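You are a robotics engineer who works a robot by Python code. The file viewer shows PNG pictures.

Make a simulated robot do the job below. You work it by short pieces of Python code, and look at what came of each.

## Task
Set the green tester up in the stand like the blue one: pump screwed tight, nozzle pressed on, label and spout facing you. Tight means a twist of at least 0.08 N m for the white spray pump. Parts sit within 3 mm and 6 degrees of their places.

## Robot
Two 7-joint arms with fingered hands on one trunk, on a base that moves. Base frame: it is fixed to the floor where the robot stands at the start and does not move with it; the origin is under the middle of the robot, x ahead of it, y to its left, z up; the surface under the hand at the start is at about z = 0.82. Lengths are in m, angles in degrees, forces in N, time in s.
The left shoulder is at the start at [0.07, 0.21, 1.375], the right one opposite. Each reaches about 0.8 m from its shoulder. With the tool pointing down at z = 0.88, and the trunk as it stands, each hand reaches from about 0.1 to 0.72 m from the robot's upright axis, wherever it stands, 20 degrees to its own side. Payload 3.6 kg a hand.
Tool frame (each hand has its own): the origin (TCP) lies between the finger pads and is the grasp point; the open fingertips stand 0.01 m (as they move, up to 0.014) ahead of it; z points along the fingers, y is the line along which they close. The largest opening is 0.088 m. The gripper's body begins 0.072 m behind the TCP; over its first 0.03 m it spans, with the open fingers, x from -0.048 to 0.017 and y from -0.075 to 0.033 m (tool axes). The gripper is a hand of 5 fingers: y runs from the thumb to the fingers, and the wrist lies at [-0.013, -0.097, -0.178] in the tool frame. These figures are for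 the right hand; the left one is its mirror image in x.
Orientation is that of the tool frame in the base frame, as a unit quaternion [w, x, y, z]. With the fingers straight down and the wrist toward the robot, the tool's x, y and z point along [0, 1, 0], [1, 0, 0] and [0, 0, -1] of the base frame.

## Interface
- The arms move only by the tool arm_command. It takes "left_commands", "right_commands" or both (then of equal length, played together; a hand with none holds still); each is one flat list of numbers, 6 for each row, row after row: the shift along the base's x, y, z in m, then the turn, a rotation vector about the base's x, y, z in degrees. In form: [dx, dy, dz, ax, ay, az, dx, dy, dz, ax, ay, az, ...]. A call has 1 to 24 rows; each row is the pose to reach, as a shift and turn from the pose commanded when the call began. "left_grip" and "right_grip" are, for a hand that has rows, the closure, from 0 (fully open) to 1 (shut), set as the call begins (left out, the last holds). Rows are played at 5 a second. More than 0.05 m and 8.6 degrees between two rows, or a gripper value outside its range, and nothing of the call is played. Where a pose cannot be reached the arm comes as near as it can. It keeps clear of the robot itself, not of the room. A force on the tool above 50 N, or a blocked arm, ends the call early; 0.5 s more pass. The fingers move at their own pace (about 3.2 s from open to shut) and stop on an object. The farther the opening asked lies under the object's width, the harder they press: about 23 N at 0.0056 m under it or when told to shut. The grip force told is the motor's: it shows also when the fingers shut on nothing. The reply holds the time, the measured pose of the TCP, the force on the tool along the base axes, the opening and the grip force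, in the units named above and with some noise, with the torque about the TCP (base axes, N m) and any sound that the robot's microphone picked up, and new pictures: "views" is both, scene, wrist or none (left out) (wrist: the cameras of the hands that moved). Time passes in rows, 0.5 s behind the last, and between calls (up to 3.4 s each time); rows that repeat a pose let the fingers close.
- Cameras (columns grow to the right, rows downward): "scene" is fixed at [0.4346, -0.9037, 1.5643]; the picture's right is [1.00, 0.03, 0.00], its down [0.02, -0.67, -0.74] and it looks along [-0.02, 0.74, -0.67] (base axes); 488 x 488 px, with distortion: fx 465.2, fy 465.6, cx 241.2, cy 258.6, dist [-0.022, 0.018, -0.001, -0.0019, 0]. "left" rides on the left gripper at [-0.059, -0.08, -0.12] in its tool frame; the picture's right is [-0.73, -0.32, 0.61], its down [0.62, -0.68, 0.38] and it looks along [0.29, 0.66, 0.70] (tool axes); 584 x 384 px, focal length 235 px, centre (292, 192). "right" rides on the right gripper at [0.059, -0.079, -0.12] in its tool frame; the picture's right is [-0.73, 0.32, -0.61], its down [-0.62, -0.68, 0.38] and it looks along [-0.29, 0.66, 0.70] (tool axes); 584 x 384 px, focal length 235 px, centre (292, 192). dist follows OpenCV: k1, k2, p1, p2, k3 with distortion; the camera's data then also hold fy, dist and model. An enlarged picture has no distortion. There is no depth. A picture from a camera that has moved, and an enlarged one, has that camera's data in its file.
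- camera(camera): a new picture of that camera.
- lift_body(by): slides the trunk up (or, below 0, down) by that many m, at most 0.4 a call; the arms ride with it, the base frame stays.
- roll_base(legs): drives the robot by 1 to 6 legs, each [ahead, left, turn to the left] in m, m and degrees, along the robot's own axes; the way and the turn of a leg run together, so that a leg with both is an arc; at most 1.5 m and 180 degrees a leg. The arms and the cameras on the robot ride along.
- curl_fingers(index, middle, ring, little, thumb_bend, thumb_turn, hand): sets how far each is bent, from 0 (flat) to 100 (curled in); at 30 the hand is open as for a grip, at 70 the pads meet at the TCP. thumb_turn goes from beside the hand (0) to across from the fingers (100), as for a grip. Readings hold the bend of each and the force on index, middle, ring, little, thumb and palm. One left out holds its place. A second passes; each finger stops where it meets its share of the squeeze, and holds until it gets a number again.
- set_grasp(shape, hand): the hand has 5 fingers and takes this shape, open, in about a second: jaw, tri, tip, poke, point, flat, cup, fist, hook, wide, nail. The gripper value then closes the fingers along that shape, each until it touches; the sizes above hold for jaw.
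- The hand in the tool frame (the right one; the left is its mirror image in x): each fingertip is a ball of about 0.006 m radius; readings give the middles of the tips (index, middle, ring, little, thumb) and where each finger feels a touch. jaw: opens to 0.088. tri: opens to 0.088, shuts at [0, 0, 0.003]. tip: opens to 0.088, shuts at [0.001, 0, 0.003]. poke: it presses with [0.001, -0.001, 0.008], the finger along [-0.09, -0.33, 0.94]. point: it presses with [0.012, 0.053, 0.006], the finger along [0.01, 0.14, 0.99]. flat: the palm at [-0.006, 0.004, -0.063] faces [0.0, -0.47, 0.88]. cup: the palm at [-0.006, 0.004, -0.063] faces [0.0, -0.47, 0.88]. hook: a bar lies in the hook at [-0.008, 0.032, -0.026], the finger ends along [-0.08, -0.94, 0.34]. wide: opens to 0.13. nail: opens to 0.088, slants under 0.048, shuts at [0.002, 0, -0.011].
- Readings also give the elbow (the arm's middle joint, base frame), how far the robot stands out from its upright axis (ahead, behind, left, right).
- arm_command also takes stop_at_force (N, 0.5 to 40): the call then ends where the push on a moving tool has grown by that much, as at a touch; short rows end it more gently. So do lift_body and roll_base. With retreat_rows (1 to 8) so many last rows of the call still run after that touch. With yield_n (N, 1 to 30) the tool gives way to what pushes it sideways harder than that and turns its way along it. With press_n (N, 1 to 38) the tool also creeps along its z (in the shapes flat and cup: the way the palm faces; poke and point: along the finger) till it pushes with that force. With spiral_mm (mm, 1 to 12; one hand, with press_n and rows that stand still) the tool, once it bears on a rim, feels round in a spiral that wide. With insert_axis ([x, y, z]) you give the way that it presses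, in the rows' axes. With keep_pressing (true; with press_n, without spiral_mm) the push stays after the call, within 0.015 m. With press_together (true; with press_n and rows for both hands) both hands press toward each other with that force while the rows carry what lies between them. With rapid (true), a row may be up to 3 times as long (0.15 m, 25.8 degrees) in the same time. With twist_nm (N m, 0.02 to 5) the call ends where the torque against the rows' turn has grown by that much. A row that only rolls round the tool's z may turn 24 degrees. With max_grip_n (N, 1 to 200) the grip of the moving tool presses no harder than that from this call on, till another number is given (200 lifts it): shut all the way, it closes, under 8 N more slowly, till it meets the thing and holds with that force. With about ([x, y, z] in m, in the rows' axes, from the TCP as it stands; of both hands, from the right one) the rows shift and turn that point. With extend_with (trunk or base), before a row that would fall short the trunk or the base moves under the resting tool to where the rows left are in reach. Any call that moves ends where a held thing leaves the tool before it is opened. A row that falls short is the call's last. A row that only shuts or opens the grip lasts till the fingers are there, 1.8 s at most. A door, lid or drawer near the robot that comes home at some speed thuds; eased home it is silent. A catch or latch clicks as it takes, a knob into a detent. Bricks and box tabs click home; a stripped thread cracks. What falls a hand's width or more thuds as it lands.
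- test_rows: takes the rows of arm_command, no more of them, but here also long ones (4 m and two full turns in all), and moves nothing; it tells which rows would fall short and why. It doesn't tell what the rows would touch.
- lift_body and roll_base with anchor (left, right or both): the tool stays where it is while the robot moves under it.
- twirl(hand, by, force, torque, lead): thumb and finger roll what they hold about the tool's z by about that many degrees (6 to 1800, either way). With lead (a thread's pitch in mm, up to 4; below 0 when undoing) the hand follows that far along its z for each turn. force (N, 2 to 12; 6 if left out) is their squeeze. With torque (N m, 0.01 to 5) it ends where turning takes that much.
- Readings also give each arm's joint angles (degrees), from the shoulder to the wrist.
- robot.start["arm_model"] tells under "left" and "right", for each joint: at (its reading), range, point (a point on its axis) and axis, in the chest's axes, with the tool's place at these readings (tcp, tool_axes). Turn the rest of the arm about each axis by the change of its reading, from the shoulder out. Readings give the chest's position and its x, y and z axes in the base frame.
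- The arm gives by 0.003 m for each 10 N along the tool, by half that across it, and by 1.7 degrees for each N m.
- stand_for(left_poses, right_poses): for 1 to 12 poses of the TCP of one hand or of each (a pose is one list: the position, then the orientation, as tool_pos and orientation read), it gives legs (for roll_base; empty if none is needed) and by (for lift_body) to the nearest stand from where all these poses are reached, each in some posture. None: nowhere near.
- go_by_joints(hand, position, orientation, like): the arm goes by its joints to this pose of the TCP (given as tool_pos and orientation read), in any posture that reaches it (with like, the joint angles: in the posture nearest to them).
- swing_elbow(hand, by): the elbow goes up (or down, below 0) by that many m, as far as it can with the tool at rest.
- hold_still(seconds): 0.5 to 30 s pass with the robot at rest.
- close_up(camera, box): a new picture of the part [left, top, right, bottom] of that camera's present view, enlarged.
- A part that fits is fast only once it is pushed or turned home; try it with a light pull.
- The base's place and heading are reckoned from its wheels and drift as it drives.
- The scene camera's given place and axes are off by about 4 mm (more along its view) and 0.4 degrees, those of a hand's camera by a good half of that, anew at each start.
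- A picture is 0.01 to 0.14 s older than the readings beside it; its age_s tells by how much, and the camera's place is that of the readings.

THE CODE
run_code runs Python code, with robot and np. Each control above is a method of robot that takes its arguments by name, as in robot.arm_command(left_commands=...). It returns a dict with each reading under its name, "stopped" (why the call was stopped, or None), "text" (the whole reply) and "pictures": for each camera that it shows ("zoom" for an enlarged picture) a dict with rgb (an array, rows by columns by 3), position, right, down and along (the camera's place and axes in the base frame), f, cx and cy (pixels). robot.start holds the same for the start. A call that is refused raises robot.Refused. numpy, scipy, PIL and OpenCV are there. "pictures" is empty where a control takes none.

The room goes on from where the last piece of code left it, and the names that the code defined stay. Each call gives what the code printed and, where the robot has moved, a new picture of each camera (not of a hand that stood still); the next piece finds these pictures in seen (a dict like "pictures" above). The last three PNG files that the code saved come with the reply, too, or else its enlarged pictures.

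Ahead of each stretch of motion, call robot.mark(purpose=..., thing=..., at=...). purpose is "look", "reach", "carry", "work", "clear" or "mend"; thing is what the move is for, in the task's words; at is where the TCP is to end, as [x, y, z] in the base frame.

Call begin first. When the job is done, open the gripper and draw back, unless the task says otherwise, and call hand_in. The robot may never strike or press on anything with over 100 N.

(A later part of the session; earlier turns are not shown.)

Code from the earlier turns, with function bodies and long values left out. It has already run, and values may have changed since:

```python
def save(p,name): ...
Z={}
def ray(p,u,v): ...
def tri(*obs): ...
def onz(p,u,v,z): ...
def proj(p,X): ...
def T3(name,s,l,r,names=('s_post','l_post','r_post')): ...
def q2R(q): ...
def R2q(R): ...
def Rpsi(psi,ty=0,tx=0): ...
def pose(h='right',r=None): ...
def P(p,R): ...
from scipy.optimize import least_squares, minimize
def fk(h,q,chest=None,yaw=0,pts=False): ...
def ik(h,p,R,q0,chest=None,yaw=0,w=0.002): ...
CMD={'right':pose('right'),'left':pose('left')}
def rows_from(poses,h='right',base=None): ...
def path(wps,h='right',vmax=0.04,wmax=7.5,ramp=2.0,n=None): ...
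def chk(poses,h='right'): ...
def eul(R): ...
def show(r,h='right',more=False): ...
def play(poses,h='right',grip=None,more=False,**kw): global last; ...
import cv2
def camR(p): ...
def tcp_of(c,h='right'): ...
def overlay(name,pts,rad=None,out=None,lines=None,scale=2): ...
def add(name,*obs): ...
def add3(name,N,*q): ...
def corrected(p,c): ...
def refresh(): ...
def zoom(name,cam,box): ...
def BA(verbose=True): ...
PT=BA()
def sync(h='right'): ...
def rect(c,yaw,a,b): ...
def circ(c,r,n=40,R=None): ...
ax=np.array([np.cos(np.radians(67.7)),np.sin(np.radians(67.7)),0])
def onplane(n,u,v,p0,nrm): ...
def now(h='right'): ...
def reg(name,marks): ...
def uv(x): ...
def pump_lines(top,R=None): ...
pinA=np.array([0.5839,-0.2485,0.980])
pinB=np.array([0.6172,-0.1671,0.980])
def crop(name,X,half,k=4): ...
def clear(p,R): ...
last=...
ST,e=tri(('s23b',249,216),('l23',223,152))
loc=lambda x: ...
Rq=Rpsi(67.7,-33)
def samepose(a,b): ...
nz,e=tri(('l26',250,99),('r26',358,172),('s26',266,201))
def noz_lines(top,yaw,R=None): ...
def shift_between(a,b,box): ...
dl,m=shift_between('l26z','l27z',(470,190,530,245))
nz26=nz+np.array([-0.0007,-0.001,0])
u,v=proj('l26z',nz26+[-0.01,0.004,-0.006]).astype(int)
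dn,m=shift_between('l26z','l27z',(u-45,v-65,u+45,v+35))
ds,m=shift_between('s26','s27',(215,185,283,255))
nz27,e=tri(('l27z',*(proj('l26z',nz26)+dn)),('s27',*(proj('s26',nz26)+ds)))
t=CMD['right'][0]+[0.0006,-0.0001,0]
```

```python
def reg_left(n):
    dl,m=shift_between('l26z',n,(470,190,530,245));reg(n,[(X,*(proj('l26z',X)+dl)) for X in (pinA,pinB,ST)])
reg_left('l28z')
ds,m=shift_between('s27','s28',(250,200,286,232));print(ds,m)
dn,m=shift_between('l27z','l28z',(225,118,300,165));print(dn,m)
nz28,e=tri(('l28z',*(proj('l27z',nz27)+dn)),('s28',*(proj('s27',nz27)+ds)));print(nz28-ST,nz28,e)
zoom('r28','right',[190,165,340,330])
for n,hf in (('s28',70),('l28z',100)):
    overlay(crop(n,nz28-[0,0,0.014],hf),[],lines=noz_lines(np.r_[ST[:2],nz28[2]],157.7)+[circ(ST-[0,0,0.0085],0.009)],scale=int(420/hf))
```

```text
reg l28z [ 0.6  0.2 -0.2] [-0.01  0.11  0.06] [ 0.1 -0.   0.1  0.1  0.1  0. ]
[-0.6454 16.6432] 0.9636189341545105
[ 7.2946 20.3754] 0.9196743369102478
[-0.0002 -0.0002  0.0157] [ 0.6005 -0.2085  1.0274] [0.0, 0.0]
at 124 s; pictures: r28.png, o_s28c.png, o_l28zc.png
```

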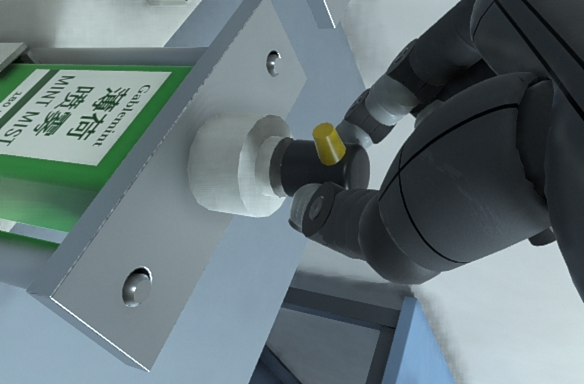

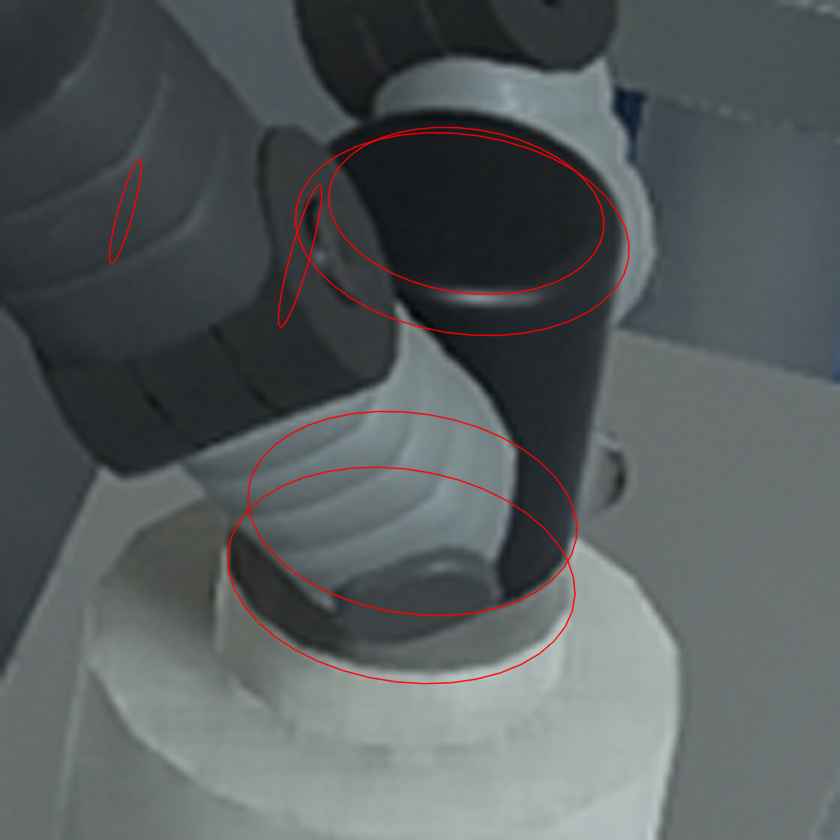

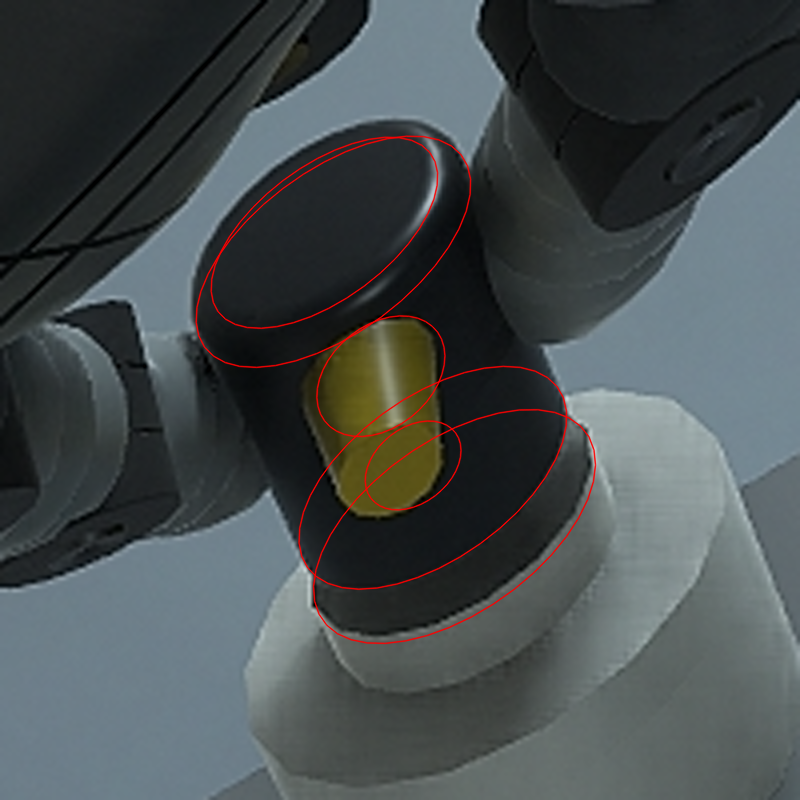

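```python
def spout_yaw(n,uv_,ztop):
    x=onz(n,*uv_,ztop-0.0055)-ST;return np.degrees(np.arctan2(x[1],x[0])),np.hypot(x[0],x[1])
print(spout_yaw('l27z',(280.5,205),nz27[2]),spout_yaw('l28z',(282.5,227.5),nz28[2]))
t2=np.r_[t[:2],1.022];CMD['right']=(t2,Rq)
pp=[(t2,Rpsi(67.7+a,-33)) for a in (1.5,3.5,5.5,7)]
r=robot.test_rows(right_commands=rows_from(pp+[(t2-[0,0,0.01],pp[-1][1])]));print(r['text'])
if 'every row' in r['text']:
    r=play(pp,stop_at_force=6,more=True)
    p,Rr=now()
    zoom('r29z','right',[220,200,317,264])
    zoom('s29','scene',[300,190,380,270])
    zoom('l29z','left',[335,25,432,89]);reg_left('l29z')
    overlay(crop('l29z',nz28-[0,0,0.014],100),[],lines=noz_lines(np.r_[ST[:2],nz28[2]],157.7)+[circ(ST-[0,0,0.0085],0.009)],scale=4)
```

```text
(np.float64(158.04920750337914), np.float64(0.017229182928579768)) (np.float64(152.9219236114794), np.float64(0.016657033062822905))
every row is in reach
right fingertips at the last pose, as now bent (base frame): [[0.604, -0.197, 1.008], [0.579, -0.203, 1.057], [0.587, -0.207, 1.069], [0.593, -0.21, 1.078], [0.596, -0.218, 1.009]]
t 125.2 stopped None pos [0.5992, -0.2071, 1.023] psi,zx,zy [74.93 30.12 -7.68] F [0.1, -0.9, 4.4] T [-0.01, 0.01, 0.03] w 0.009 gf 16.0
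  ff [15.9, 0.0, 0.1, 0.0, 16.5, 0.0] q [-64.5, 139.2, 31.2, 97.9, 28.3, -0.5, 33.7] chest [0.0021, -0.0018, 1.2845]
   right_touch [[0.0006, 0.0085, 0.0031], None, None, None, [0.0033, -0.0084, 0.002]]
   right joints allow a turn about the tool's z of [0.0, -10.0]
  tips [[-0.0002, 0.0109, 0.0042], [-0.0073, -0.0023, -0.0491], [-0.0209, -0.0037, -0.0543], [-0.0311, -0.0052, -0.0587], [0.0036, -0.012, 0.0021]] bend [64.0, 100.0, 100.0, 100.0, 63.0, 100.0]
now [ 0.5998 -0.2079  1.0219] [74.55 30.02 -8.  ] cmd [ 0.6005 -0.2075  1.022 ] [74.7  30.1  -8.23]
reg l29z [ 0.7  0.1 -0.1] [-0.01  0.11  0.06] [-0.1  0.   0.3  0.   0.1  0. ]
at 125 s; pictures: scene, right, s29.png, l29z.png, o_l29zc.png
```

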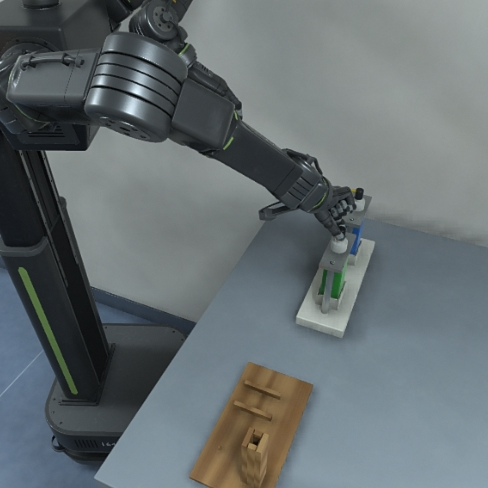

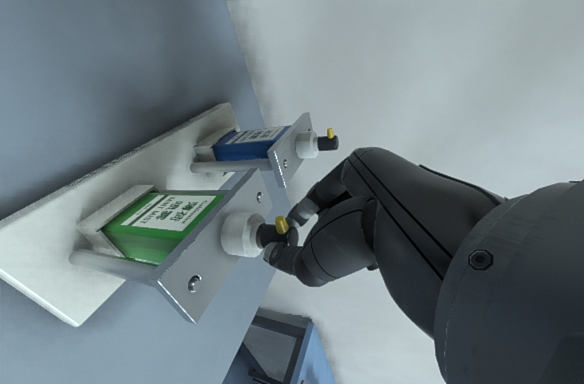

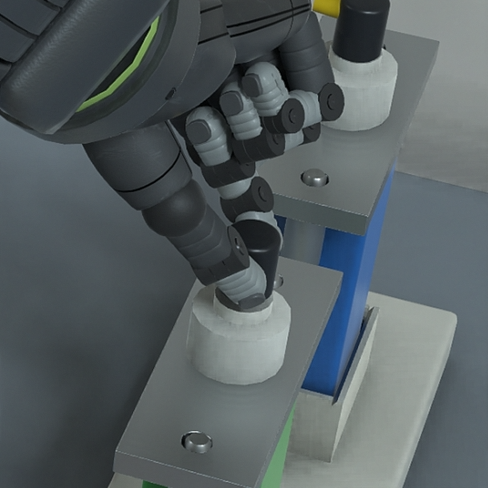

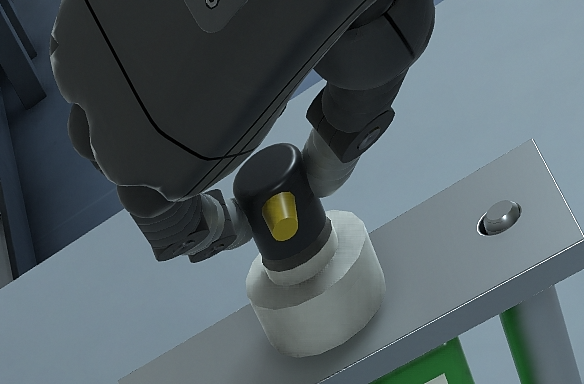

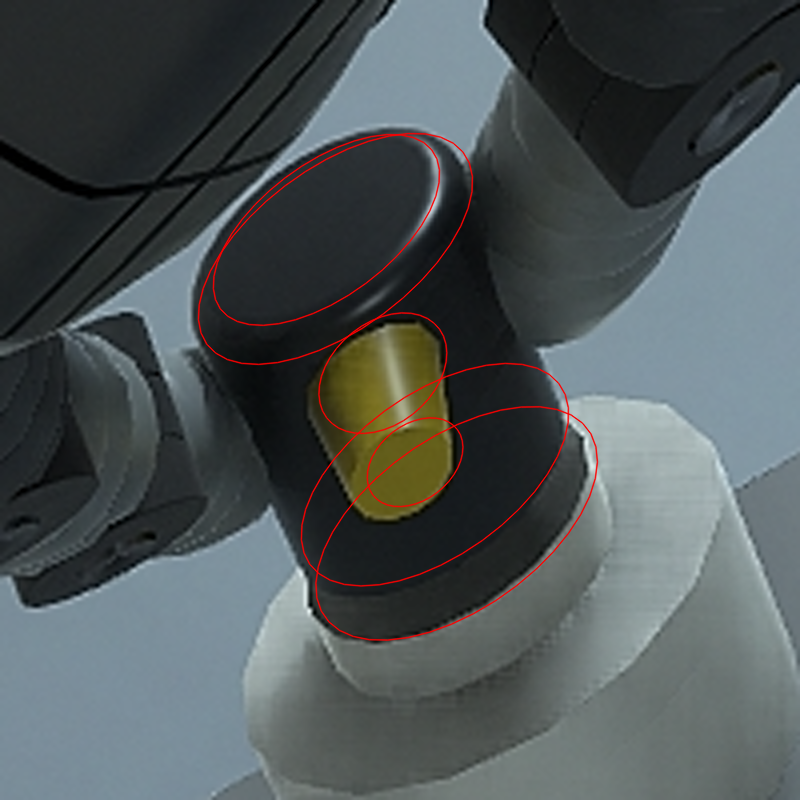

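```python
def yellow(n):
    im=Z[n]['rgb'].astype(float);m=(im[...,0]+im[...,1])/2-im[...,2]>35
    return m
from scipy.spatial import ConvexHull
from scipy import ndimage
def fit_spout(n,top0,yaw0=157.7):
    m=yellow(n);lab,k=ndimage.label(m);u,v=proj(n,np.array(top0)+[-0.012,0.005,-0.0055]).round().astype(int);m=ndimage.binary_fill_holes(ndimage.binary_closing(lab==lab[v,u],iterations=3))
    ys,xs=np.nonzero(m);return np.array([xs.mean(),ys.mean()]),m.sum()
def model_cent(n,top,yaw):
    L=noz_lines(top,yaw);q=proj(n,np.array(L[3]+L[4]));h=q[ConvexHull(q).vertices];M=cv2.moments(h.astype(np.float32));return np.array([M['m10'],M['m01']])/M['m00']
def measure(tag):
    s,l='s'+tag,'l'+tag+'z'
    ds,m1=shift_between('s27',s,(252,202,284,230));dn,m2=shift_between('l27z',l,(232,122,298,165))
    top,e=tri((l,*(proj('l27z',nz27)+dn)),(s,*(proj('s27',nz27)+ds)))
    ds,m3=shift_between('s27',s,(195,340,296,390));dn,m4=shift_between('l27z',l,(255,295,390,360))
    st_,e2=tri((l,*(proj('l27z',ST-[0,0,0.025])+dn)),(s,*(proj('s27',ST-[0,0,0.025])+ds)))
    c,a=fit_spout(l,top);ys=np.arange(140,175,0.1);yaw=ys[np.argmin([np.linalg.norm(model_cent(l,top,y)-c) for y in ys])]
    print(tag,'top',top,e,'stem',st_+[0,0,0.025],'top over stem',round(top[2]-st_[2]-0.025,4),'yaw',round(yaw,1),np.round([m1,m2,m3,m4],2),a);return top,yaw
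for tag in ('27','28','29'):measure(tag)
def look(tag):
    now();zoom('r'+tag+'z','right',[220,200,317,264]);zoom('s'+tag,'scene',[300,190,380,270]);zoom('l'+tag+'z','left',[335,25,432,89]);reg_left('l'+tag+'z');return measure(tag)
r=play([(t2-[0,0,d],Rpsi(74.7+a,-33)) for d,a in ((0.001,0.7),(0.002,1.4),(0.003,2))],stop_at_force=18,more=True)
print(last['text'].split('chest axes')[1])
look('30')
```

```text
27 top [ 0.5998 -0.2085  1.034 ] [0.0, 0.0] stem [ 0.6006 -0.2083  1.0118] top over stem 0.0222 yaw 156.9 [1. 1. 1. 1.] 1155
28 top [ 0.6005 -0.2085  1.0275] [0.0, 0.0] stem [ 0.6004 -0.2082  1.0118] top over stem 0.0156 yaw 153.2 [0.97 0.93 0.99 0.91] 1108
29 top [ 0.5993 -0.2077  1.0276] [0.1, 0.1] stem [ 0.6    -0.2081  1.0123] top over stem 0.0153 yaw 155.8 [0.93 0.77 0.99 0.85] 1167
t 126.1 stopped None pos [0.5997, -0.2075, 1.0222] psi,zx,zy [76.51 30.28 -6.83] F [0.0, -0.4, 5.7] T [0.01, -0.04, -0.01] w 0.0085 gf 16.0
  ff [16.8, 0.1, 0.0, 0.0, 17.0, 0.0] q [-64.7, 139.4, 30.8, 97.0, 27.7, 1.8, 33.2] chest [0.0027, -0.001, 1.2863]
   right_touch [[0.0008, 0.0081, 0.0042], None, None, None, [0.0009, -0.0099, 0.002]]
   right joints allow a turn about the tool's z of [0.0, -10.0]
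  tips [[0.0006, 0.0103, 0.0041], [-0.0073, -0.0023, -0.0491], [-0.0209, -0.0037, -0.0543], [-0.0311, -0.0052, -0.0587], [0.0001, -0.0119, 0.0022]] bend [64.0, 100.0, 100.0, 100.0, 63.0, 100.0]
: [[1.0, 0.0, -0.0021], [0.0, 1.0, 0.0009], [0.0021, -0.0009, 1.0]]
now [ 0.6012 -0.2071  1.0206] [76.33 30.31 -7.08] cmd [ 0.6005 -0.2075  1.019 ] [76.7  30.37 -7.18]
reg l30z [ 0.7  0.1 -0.1] [-0.02  0.11  0.06] [-0.1  0.   0.3  0.   0.1  0. ]
Traceback (most recent call last):
  File "code60", line 25, in <module>
    look('30')
    ~~~~^^^^^^
  File "code60", line 22, in look
    now();zoom('r'+tag+'z','right',[220,200,317,264]);zoom('s'+tag,'scene',[300,190,380,270]);zoom('l'+tag+'z','left',[335,25,432,89]);reg_left('l'+tag+'z');return measure(tag)
                                                                                                                                                                    ~~~~~~~^^^^^
  File "code60", line 18, in measure
    c,a=fit_spout(l,top);ys=np.arange(140,175,0.1);yaw=ys[np.argmin([np.linalg.norm(model_cent(l,top,y)-c) for y in ys])]
        ~~~~~~~~~^^^^^^^
  File "code60", line 8, in fit_spout
    m=yellow(n);lab,k=ndimage.label(m);u,v=proj(n,np.array(top0)+[-0.012,0.005,-0.0055]).round().astype(int);m=ndimage.binary_fill_holes(ndimage.binary_closing(lab==lab[v,u],iterations=3))
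                                                                                                                                                                     ~~~^^^^^
IndexError: index 384 is out of bounds for axis 0 with size 384
at 126 s; pictures: scene, r30z.png, s30.png, l30z.png
```

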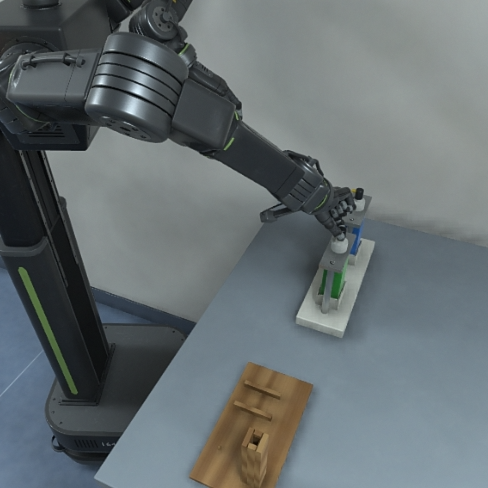

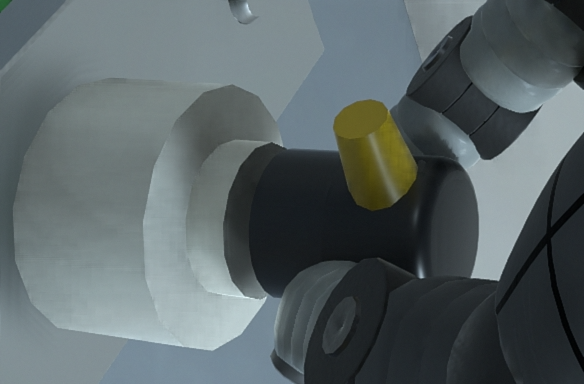

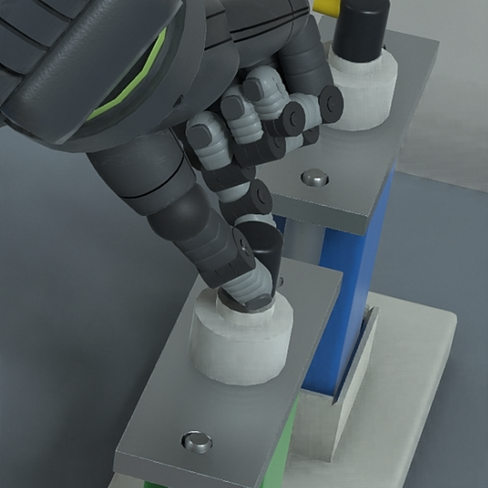

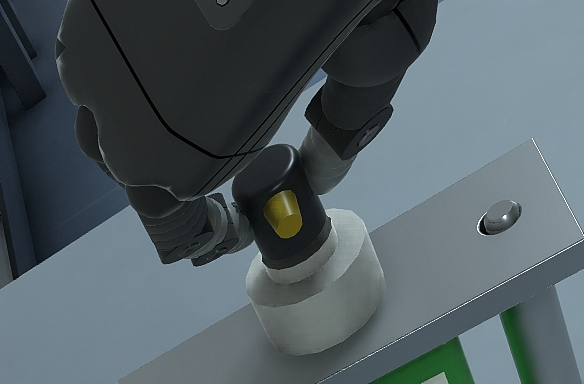

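```python
def shift_between(a,b,box,lim=45):
    A=cv2.cvtColor(Z[a]['rgb'],cv2.COLOR_RGB2GRAY).astype(np.float32);Bm=cv2.cvtColor(Z[b]['rgb'],cv2.COLOR_RGB2GRAY).astype(np.float32)
    x0,y0,x1,y1=box;res=cv2.matchTemplate(Bm,A[y0:y1,x0:x1],cv2.TM_CCOEFF_NORMED)
    mask=np.zeros(res.shape,np.uint8);mask[max(1,y0-lim):min(res.shape[0]-1,y0+lim),max(1,x0-lim):min(res.shape[1]-1,x0+lim)]=1
    _,m,_,(x,y)=cv2.minMaxLoc(res,mask)
    sub=lambda a,b,c:0.5*(a-c)/(a-2*b+c)
    return np.array([x+sub(*res[y,x-1:x+2])-x0,y+sub(*res[y-1:y+2,x])-y0]),m
def measure(tag,draw=True):
    s,l='s'+tag,'l'+tag+'z'
    ds,m3=shift_between('s27',s,(195,340,296,390),12);dn,m4=shift_between('l27z',l,(255,295,390,360),12)
    st_,e2=tri((l,*(proj('l27z',ST-[0,0,0.025])+dn)),(s,*(proj('s27',ST-[0,0,0.025])+ds)))
    c,a=fit_spout(l,np.r_[st_[:2],1.026])
    f=least_squares(lambda x:model_cent(l,np.r_[st_[:2],1.0+x[0]/1000],x[1])-c,[26,157],diff_step=1e-3).x
    top=np.r_[st_[:2],1+f[0]/1000];print(tag,'stem',st_+[0,0,0.025],'top z',round(top[2],4),'yaw',round(f[1],1),np.round([m3,m4],2),a)
    if draw: overlay(crop(l,top-[0,0,0.014],100),[],lines=noz_lines(top,157.7)+[circ(st_+[0,0,0.0165],0.009)],scale=4)
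    return top,f[1]
for tag in ('28','29','30'):measure(tag,tag=='30')
```

```text
28 stem [ 0.6004 -0.2082  1.0118] top z 1.0275 yaw 154.6 [0.99 0.91] 1108
29 stem [ 0.6    -0.2081  1.0123] top z 1.0272 yaw 155.2 [0.99 0.85] 1167
30 stem [ 0.6006 -0.2081  1.0119] top z 1.0267 yaw 159.1 [0.99 0.94] 1114
at 126 s; pictures: o_l30zc.png
```

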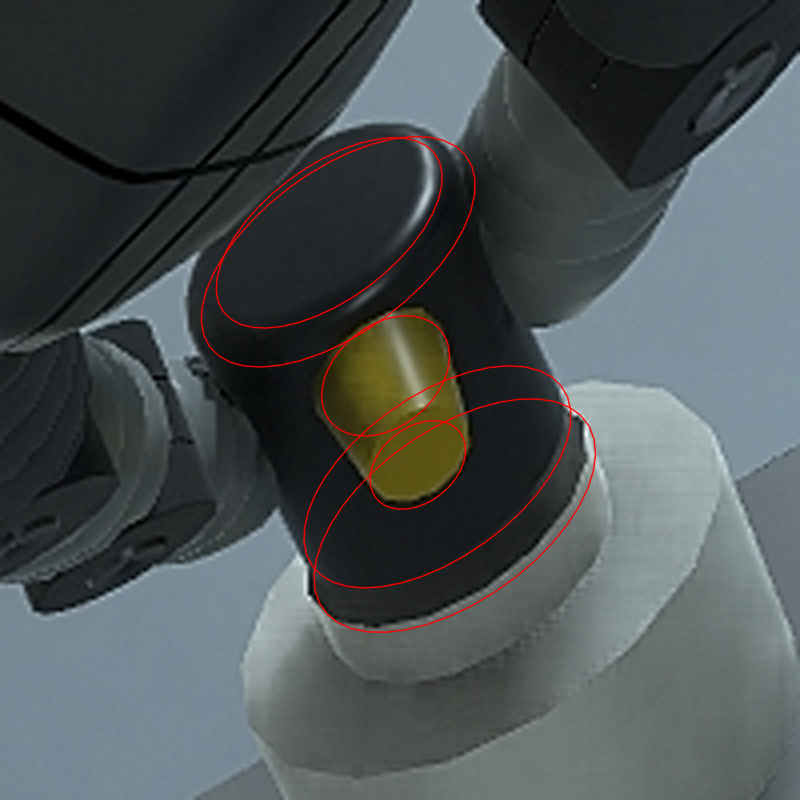

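```python
t3=CMD['right'][0].copy()
r=play([(t3-[0,0,d],Rpsi(76.7+a,-33)) for d,a in ((0.001,-0.4),(0.002,-0.8),(0.003,-1.2),(0.004,-1.2),(0.005,-1.2))],stop_at_force=18,more=True)
print(last['text'].split('chest axes')[1])
look('31')
save(Z['r31z'],'r31z.png')
```

```text
t 127.4 stopped None pos [0.5995, -0.2056, 1.0183] psi,zx,zy [75.7  30.3  -7.48] F [-1.7, -0.9, 8.9] T [0.0, -0.01, 0.02] w 0.0091 gf 15.8
  ff [16.3, 0.0, 0.0, 0.0, 17.5, 0.0] q [-65.7, 139.2, 31.8, 97.1, 27.7, 0.1, 33.1] chest [0.0024, -0.0001, 1.2864]
   right_touch [[0.0008, 0.0072, 0.0026], None, None, None, [-0.0012, -0.009, 0.0013]]
   right joints allow a turn about the tool's z of [0.0, -10.0]
   heard snap
  tips [[0.0005, 0.0101, 0.0035], [-0.0073, -0.0023, -0.0491], [-0.0209, -0.0037, -0.0543], [-0.0311, -0.0052, -0.0587], [-0.0018, -0.0115, 0.0022]] bend [65.0, 100.0, 100.0, 100.0, 63.0, 100.0]
: [[1.0, -0.0001, -0.0014], [0.0001, 1.0, 0.0007], [0.0014, -0.0007, 1.0]]
heard: snap
now [ 0.6006 -0.2065  1.0178] [75.46 30.22 -7.64] cmd [ 0.6005 -0.2075  1.014 ] [75.5  30.21 -7.81]
reg l31z [ 0.1 -0.2 -0.1] [0.03 0.02 0.  ] [ 0.1  0.1  0.  -0.  -0.1 -0.2]
31 stem [ 0.6007 -0.2081  1.012 ] top z 1.0247 yaw 163.3 [0.98 0.92] 979
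at 127 s; pictures: scene, right, l31z.png, o_l31zc.png, r31z.png
```

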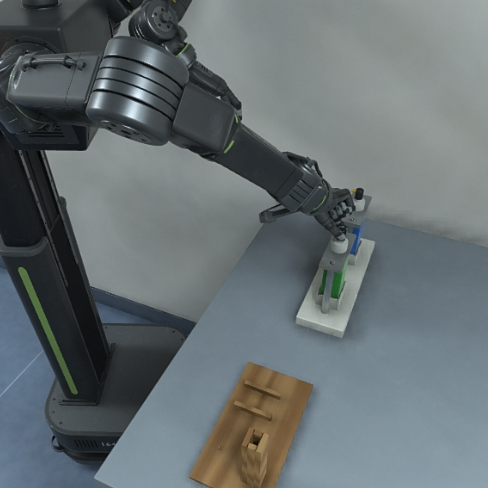

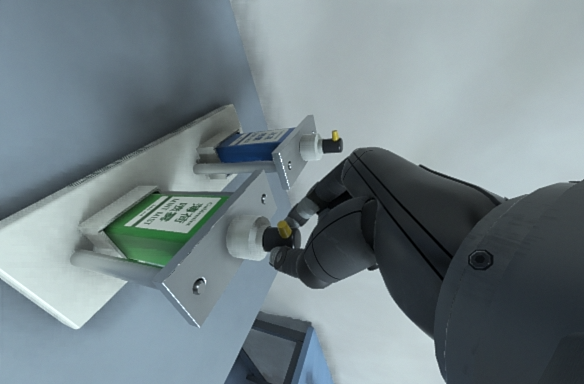

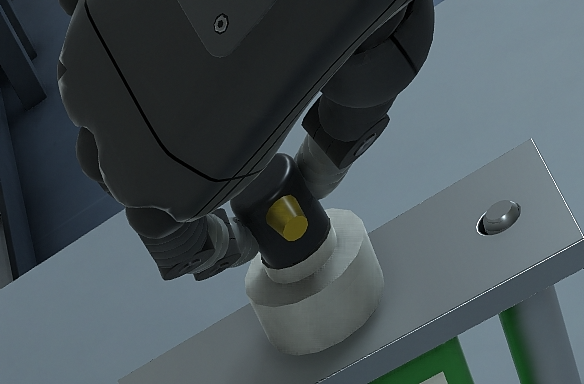

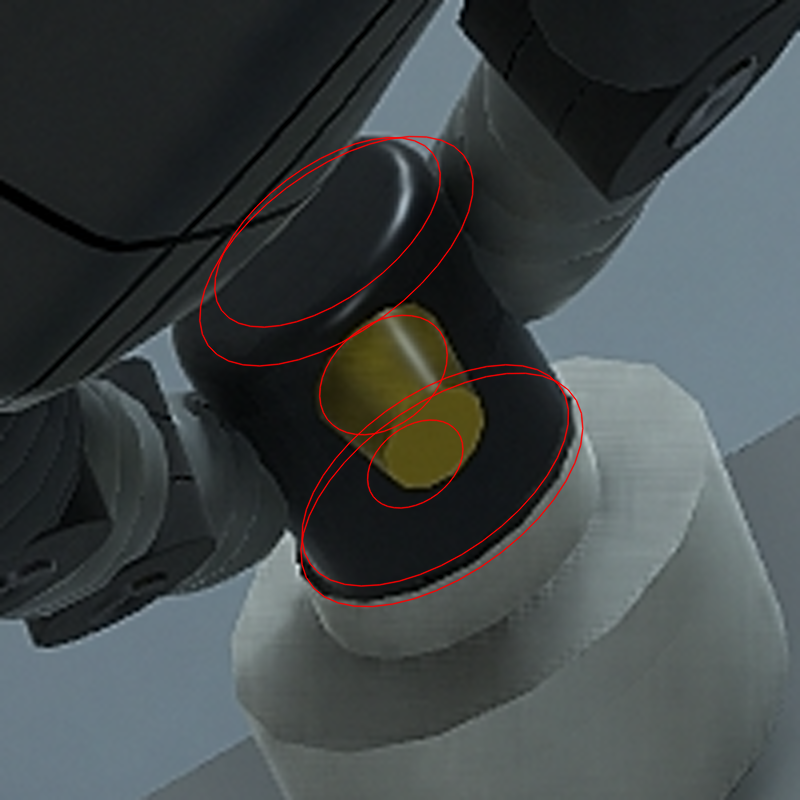

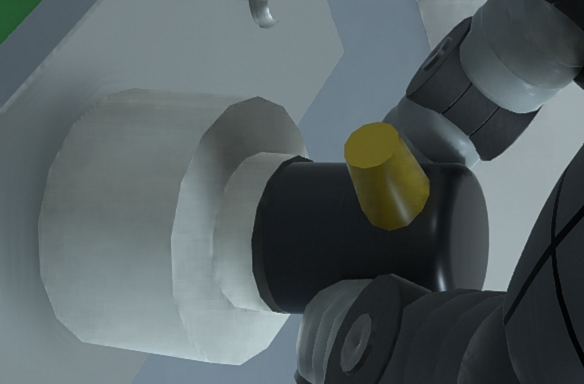

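```python
t4=CMD['right'][0].copy()
pp=[(t4+[0,0,d]-ax*0.0007*min(1,d/0.003),Rpsi(75.5+a,-33)) for d,a in ((0.0015,-1.3),(0.003,-2.8),(0.0042,-4.2),(0.0052,-5),(0.006,-5))]
r=play(pp,more=True)
print(last['text'].split('chest axes')[1])
look('32')
save(Z['r32z'],'r32z.png');save(Z['s32'],'s32.png')
```

```text
t 128.6 stopped None pos [0.599, -0.2063, 1.0198] psi,zx,zy [70.91 29.52 -9.9 ] F [-0.3, -0.6, -0.3] T [0.01, 0.0, -0.01] w 0.0093 gf 16.0
  ff [15.5, 0.1, 0.0, 0.0, 15.8, 0.0] q [-66.0, 138.2, 33.9, 99.4, 28.9, -6.0, 34.5] chest [0.0037, -0.002, 1.2861]
   right_touch [[0.0008, 0.0068, 0.0028], None, None, None, [0.0011, -0.0089, 0.0018]]
   right joints allow a turn about the tool's z of [0.0, -10.0]
  tips [[0.0009, 0.0101, 0.0037], [-0.0073, -0.0023, -0.0491], [-0.0209, -0.0037, -0.0543], [-0.0311, -0.0052, -0.0587], [0.0001, -0.0132, 0.0026]] bend [65.0, 100.0, 100.0, 100.0, 63.0, 100.0]
: [[1.0, 0.0, -0.0028], [0.0, 1.0, 0.0009], [0.0028, -0.0009, 1.0]]
now [ 0.6026 -0.2074  1.0184] [ 70.51  29.46 -10.11] cmd [ 0.6002 -0.2082  1.02  ] [ 70.5   29.42 -10.42]
reg l32z [-0.2 -0.  -0.1] [ 0.01 -0.02 -0.01] [ 0.3  0.  -0.2  0.1 -0.1 -0.1]
32 stem [ 0.6005 -0.2081  1.0119] top z 1.0242 yaw 159.8 [0.98 0.88] 1027
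at 129 s; pictures: scene, right, o_l32zc.png, r32z.png, s32.png
```

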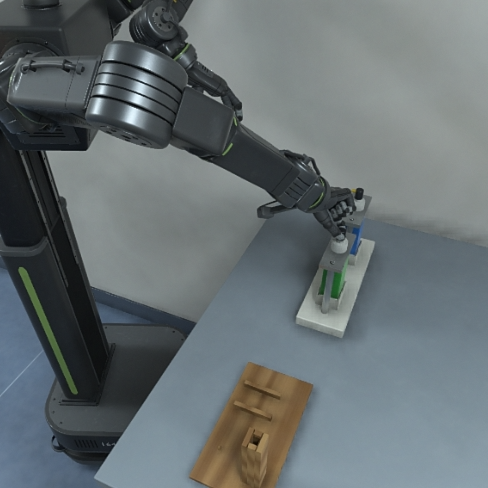

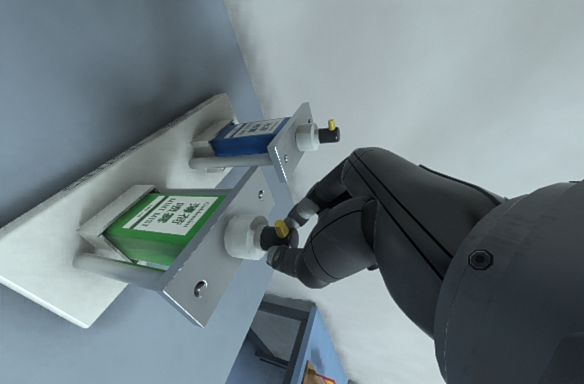

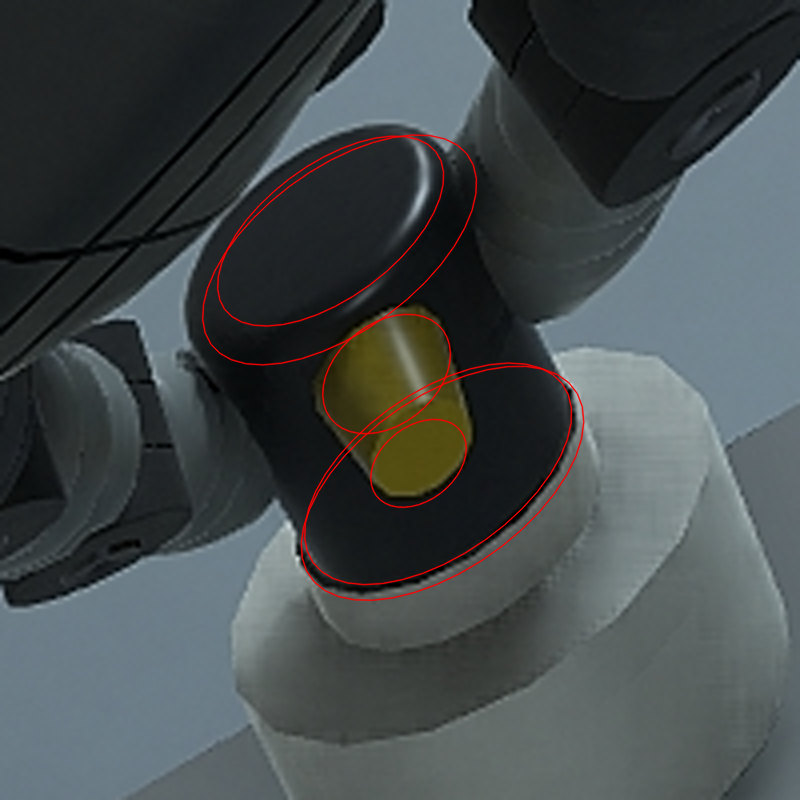

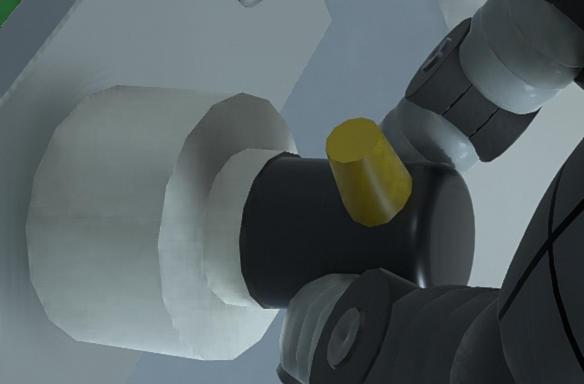

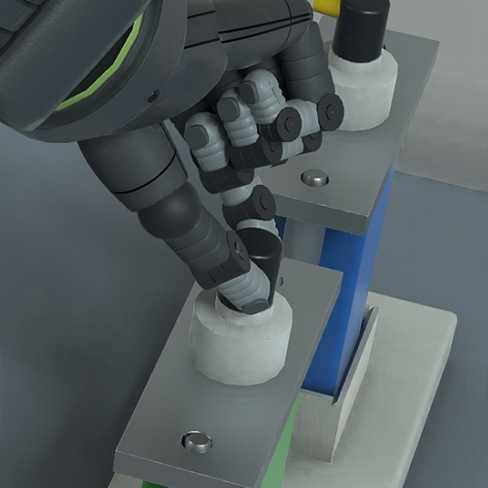

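```python
t5=CMD['right'][0].copy()
pp=[(t5+[0,0,d]-ax*0.0002,Rpsi(70.5+a,-33)) for d,a in ((0.0008,-1.3),(0.0018,-2.5),(0.0018,-2.5),(0.0018,-2.5))]
r=play(pp,more=True)
print(last['text'].split('chest axes')[1])
look('33')
save(Z['r33z'],'r33z.png');save(Z['s33'],'s33.png')
```

```text
t 129.7 stopped None pos [0.6002, -0.2067, 1.0213] psi,zx,zy [ 68.24  28.87 -11.18] F [-0.1, -0.2, -1.3] T [-0.02, 0.0, 0.04] w 0.0094 gf 15.7
  ff [14.9, 0.0, 0.1, 0.1, 14.9, 0.0] q [-65.9, 138.0, 34.5, 100.4, 29.7, -8.9, 35.4] chest [0.0041, -0.0021, 1.2861]
   left_mean force [-0.01, 0.04, 0.35]
   right_mean force [-0.06, -0.12, -2.17]
   right_touch [[0.0015, 0.0073, 0.0026], None, None, None, [0.0017, -0.0088, 0.0022]]
   right joints allow a turn about the tool's z of [0.0, -10.0]
  tips [[0.0009, 0.0101, 0.0037], [-0.0073, -0.0023, -0.0491], [-0.0209, -0.0037, -0.0543], [-0.0311, -0.0052, -0.0587], [0.001, -0.0125, 0.002]] bend [65.0, 100.0, 100.0, 100.0, 63.0, 100.0]
: [[1.0, 0.0, -0.0031], [0.0, 1.0, 0.001], [0.0031, -0.001, 1.0]]
now [ 0.6007 -0.209   1.0201] [ 68.04  28.81 -11.26] cmd [ 0.6001 -0.2083  1.0218] [ 68.    28.93 -11.69]
reg l33z [-0.2 -0.  -0.1] [ 0.01 -0.03 -0.01] [ 0.2  0.  -0.2  0.1 -0.1 -0.1]
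33 stem [ 0.5997 -0.2091  1.0126] top z 1.0316 yaw 167.8 [0.99 0.86] 218484
at 130 s; pictures: scene, o_l33zc.png, r33z.png, s33.png
```

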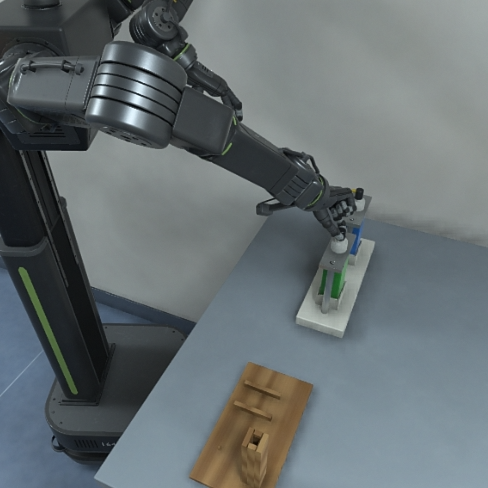

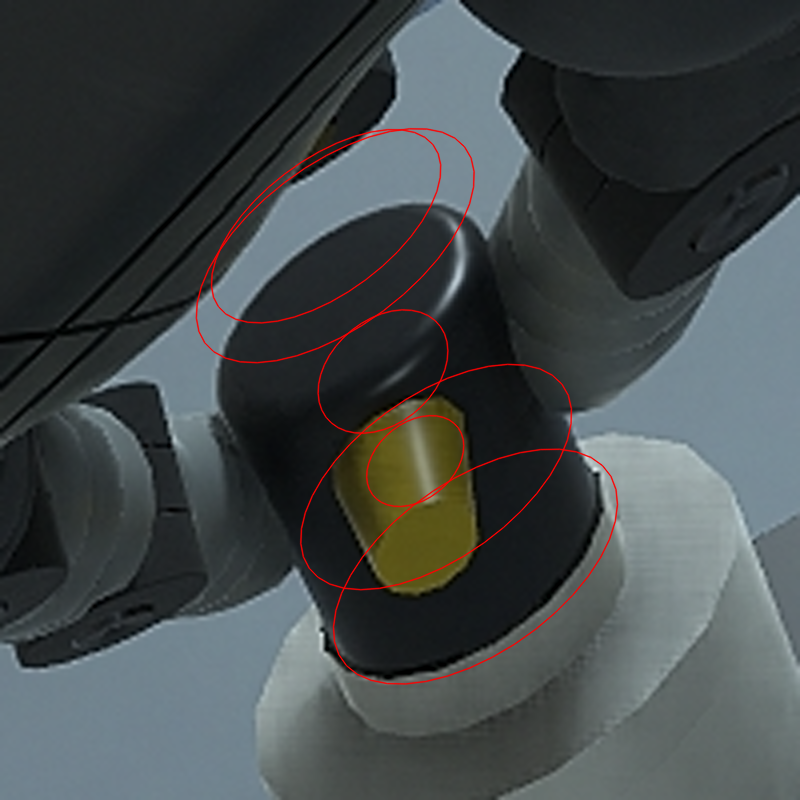

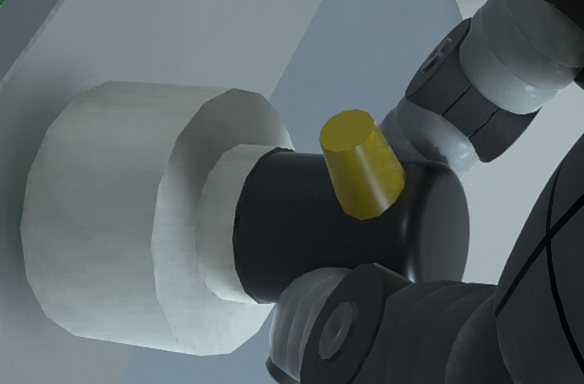

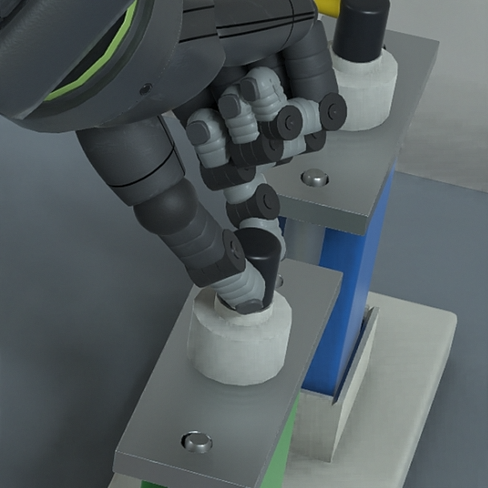

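```python
def fit_spout(n,top0,yaw0=157.7):
    m=yellow(n);u,v=proj(n,np.array(top0)+[-0.012,0.005,-0.0055]);ys,xs=np.nonzero(m);k=np.hypot(xs-u,ys-v)<50
    q=np.c_[xs[k],ys[k]];h=q[ConvexHull(q).vertices];M=cv2.moments(h.astype(np.float32));return np.array([M['m10'],M['m01']])/M['m00'],M['m00']
for tag in ('27','32','33'):measure(tag,tag=='33')
c,a=fit_spout('l_blue',PT['b noz']);print('blue',least_squares(lambda x:model_cent('l_blue',np.r_[PT['b noz'][:2],1.0+x[0]/1000],x[1])-c,[24,157],diff_step=1e-3).x)
```

```text
27 stem [ 0.6006 -0.2083  1.0118] top z 1.0332 yaw 159.2 [1. 1.] 1128.0
32 stem [ 0.6005 -0.2081  1.0119] top z 1.0243 yaw 159.8 [0.98 0.88] 1045.5
33 stem [ 0.5997 -0.2091  1.0126] top z 1.0252 yaw 153.2 [0.99 0.86] 1106.5
blue [ 24.318  157.7774]
at 130 s; pictures: o_l33zc.png
```

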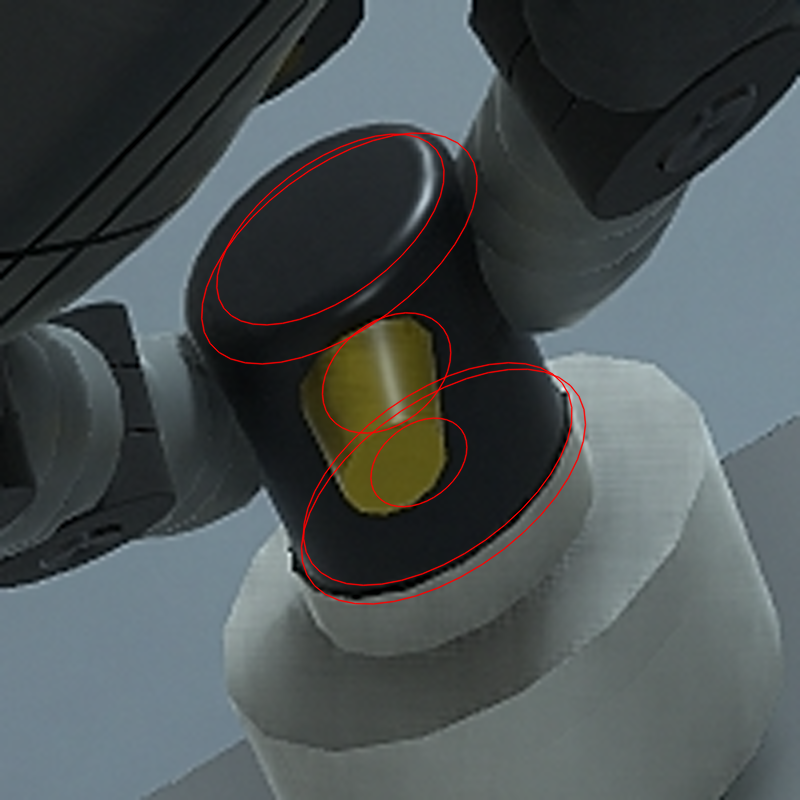

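```python
t6=t5+[0,0,0.0001]-ax*0.0002
r=play([(t6+[0,0,0.0008],Rpsi(68.6,-33)),(t6,Rpsi(69.1,-33))],more=True)
top,yaw=look('34')
if abs(yaw-156.5)<3:
    robot.mark(purpose='clear',thing='nozzle',at=[0.5,-0.27,1.11])
    r=play([CMD['right']],grip=0.58,more=True)
    look('35')
    save(Z['r35z'],'r35z.png');save(Z['s35'],'s35.png')
```

```text
t 130.5 stopped None pos [0.5992, -0.2059, 1.0198] psi,zx,zy [ 69.26  29.06 -10.91] F [0.4, 0.3, 2.3] T [0.0, -0.01, -0.04] w 0.0094 gf 15.4
  ff [15.5, 0.0, 0.1, 0.0, 15.0, 0.0] q [-65.9, 138.3, 34.0, 100.1, 29.5, -8.0, 35.0] chest [0.0036, -0.0019, 1.2862]
   right_touch [[0.0008, 0.0074, 0.0029], None, None, None, [0.0017, -0.0087, 0.0026]]
   right joints allow a turn about the tool's z of [0.0, -10.0]
  tips [[0.0009, 0.0101, 0.0037], [-0.0073, -0.0023, -0.0491], [-0.0209, -0.0037, -0.0543], [-0.0311, -0.0052, -0.0587], [0.001, -0.0125, 0.002]] bend [65.0, 100.0, 100.0, 100.0, 63.0, 100.0]
now [ 0.5999 -0.2063  1.0183] [ 68.99  28.92 -11.11] cmd [ 0.6001 -0.2083  1.0201] [ 69.1   29.15 -11.13]
reg l34z [-0.2 -0.1 -0.1] [ 0.01 -0.02 -0.01] [ 0.2  0.1 -0.2  0.  -0.1 -0.1]
34 stem [ 0.5998 -0.2084  1.0122] top z 1.0244 yaw 155.5 [0.99 0.84] 1094.0
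t 132.3 stopped None pos [0.5993, -0.2069, 1.0184] psi,zx,zy [ 69.26  29.06 -10.91] F [0.1, -0.6, 0.2] T [-0.03, 0.0, 0.0] w 0.0372 gf 0.1
  ff [0.1, 0.0, 0.1, 0.1, 0.0, 0.0] q [-65.9, 138.3, 34.0, 100.0, 29.5, -7.9, 35.0] chest [0.0037, -0.0021, 1.2861]
   left_mean force [0.05, 0.06, 0.1]
   right_mean force [0.29, 0.24, 0.35]
   right joints allow a turn about the tool's z of [0.0, -10.0]
  tips [[0.0005, 0.0238, 0.0041], [-0.007, -0.0029, -0.0397], [-0.0209, -0.0061, -0.0475], [-0.0311, -0.0057, -0.0525], [0.0006, -0.0242, 0.0034]] bend [53.0, 93.0, 95.0, 97.0, 52.0, 100.0]
now [ 0.5998 -0.2066  1.0177] [ 69.01  28.88 -11.11] cmd [ 0.6001 -0.2083  1.0201] [ 69.1   29.15 -11.13]
reg l35z [-0.2 -0.  -0.1] [ 0.01 -0.03 -0.01] [ 0.2  0.  -0.2  0.1 -0.1 -0.1]
35 stem [ 0.6006 -0.2083  1.0115] top z 1.0244 yaw 153.7 [0.94 0.92] 1148.0
at 132 s; pictures: scene, right, o_l35zc.png, r35z.png, s35.png
```

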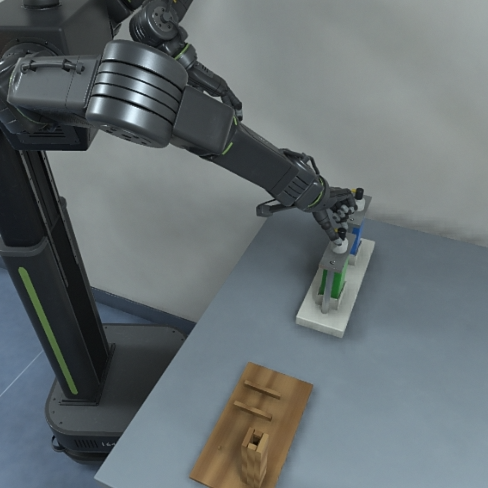

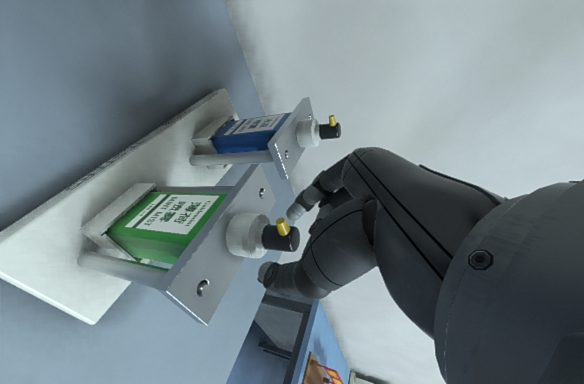

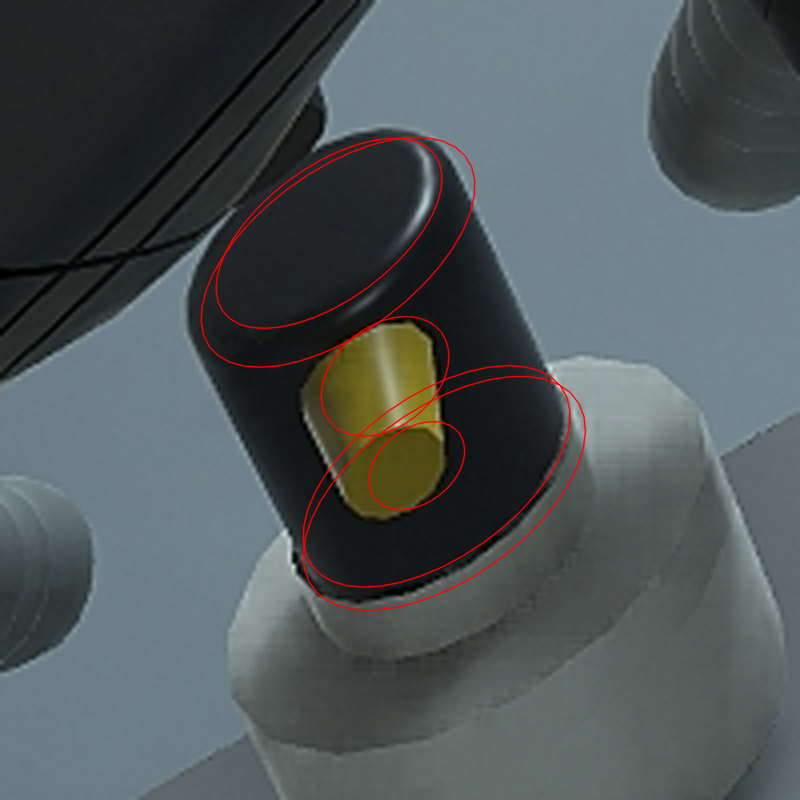

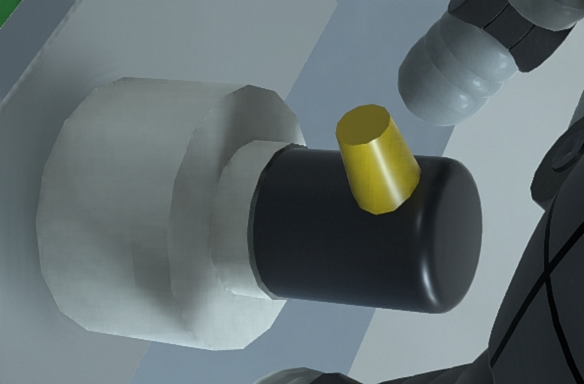

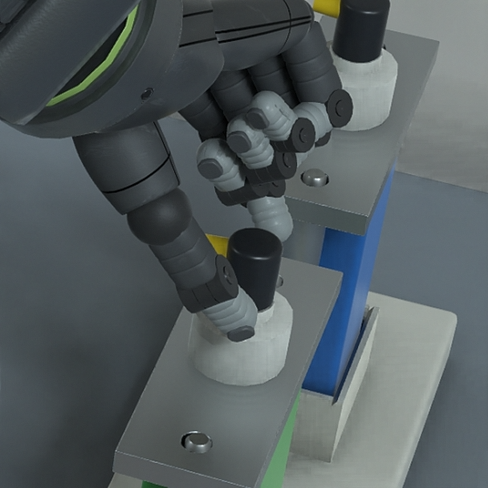

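```python
zoom('r35','right',[190,165,340,330]);zoom('r35b','right',[270,95,367,159])
def hull_support(q,dirs): return (q@dirs.T).max(0)
dirs=np.array([[np.cos(a),np.sin(a)] for a in np.linspace(0,2*np.pi,36,endpoint=False)])
def ysup(n,X,rad):
    m=yellow(n);u,v=proj(n,X);ys,xs=np.nonzero(m);k=np.hypot(xs-u,ys-v)<rad;return hull_support(np.c_[xs[k],ys[k]],dirs)
pc=Z['l35zc'];off=np.array([Z['l35z']['cx']-pc['cx'],Z['l35z']['cy']-pc['cy']])
tipL=np.array([393,472])/4-0.375+off;topL=np.array([318,228])/4-0.375+off
for n,a,b in (('l35z',topL,tipL),('r35z',(456,234),(363,125))):
    o,d=ray(Z[n],*a);top=o+d*((np.r_[ST[:2],1.0243]-o)@d)
    f=least_squares(lambda x:proj(n,top+[0.0173*np.cos(np.radians(x[0])),0.0173*np.sin(np.radians(x[0])),-x[1]/1000])-b,[157,5.5]).x;print(n,top,f)
    overlay(crop(n,top-[0,0,0.01],100 if n[0]=='l' else 140),[],lines=noz_lines(top,f[0]),scale=4 if n[0]=='l' else 3)
save(Z['r35b'],'r35b.png')
```

```text
l35z [ 0.6011 -0.2081  1.0248] [154.6394   5.7337]
r35z [ 0.6005 -0.2053  1.0255] [158.7197   5.3732]
at 132 s; pictures: o_l35zc.png, o_r35zc.png, r35b.png
```

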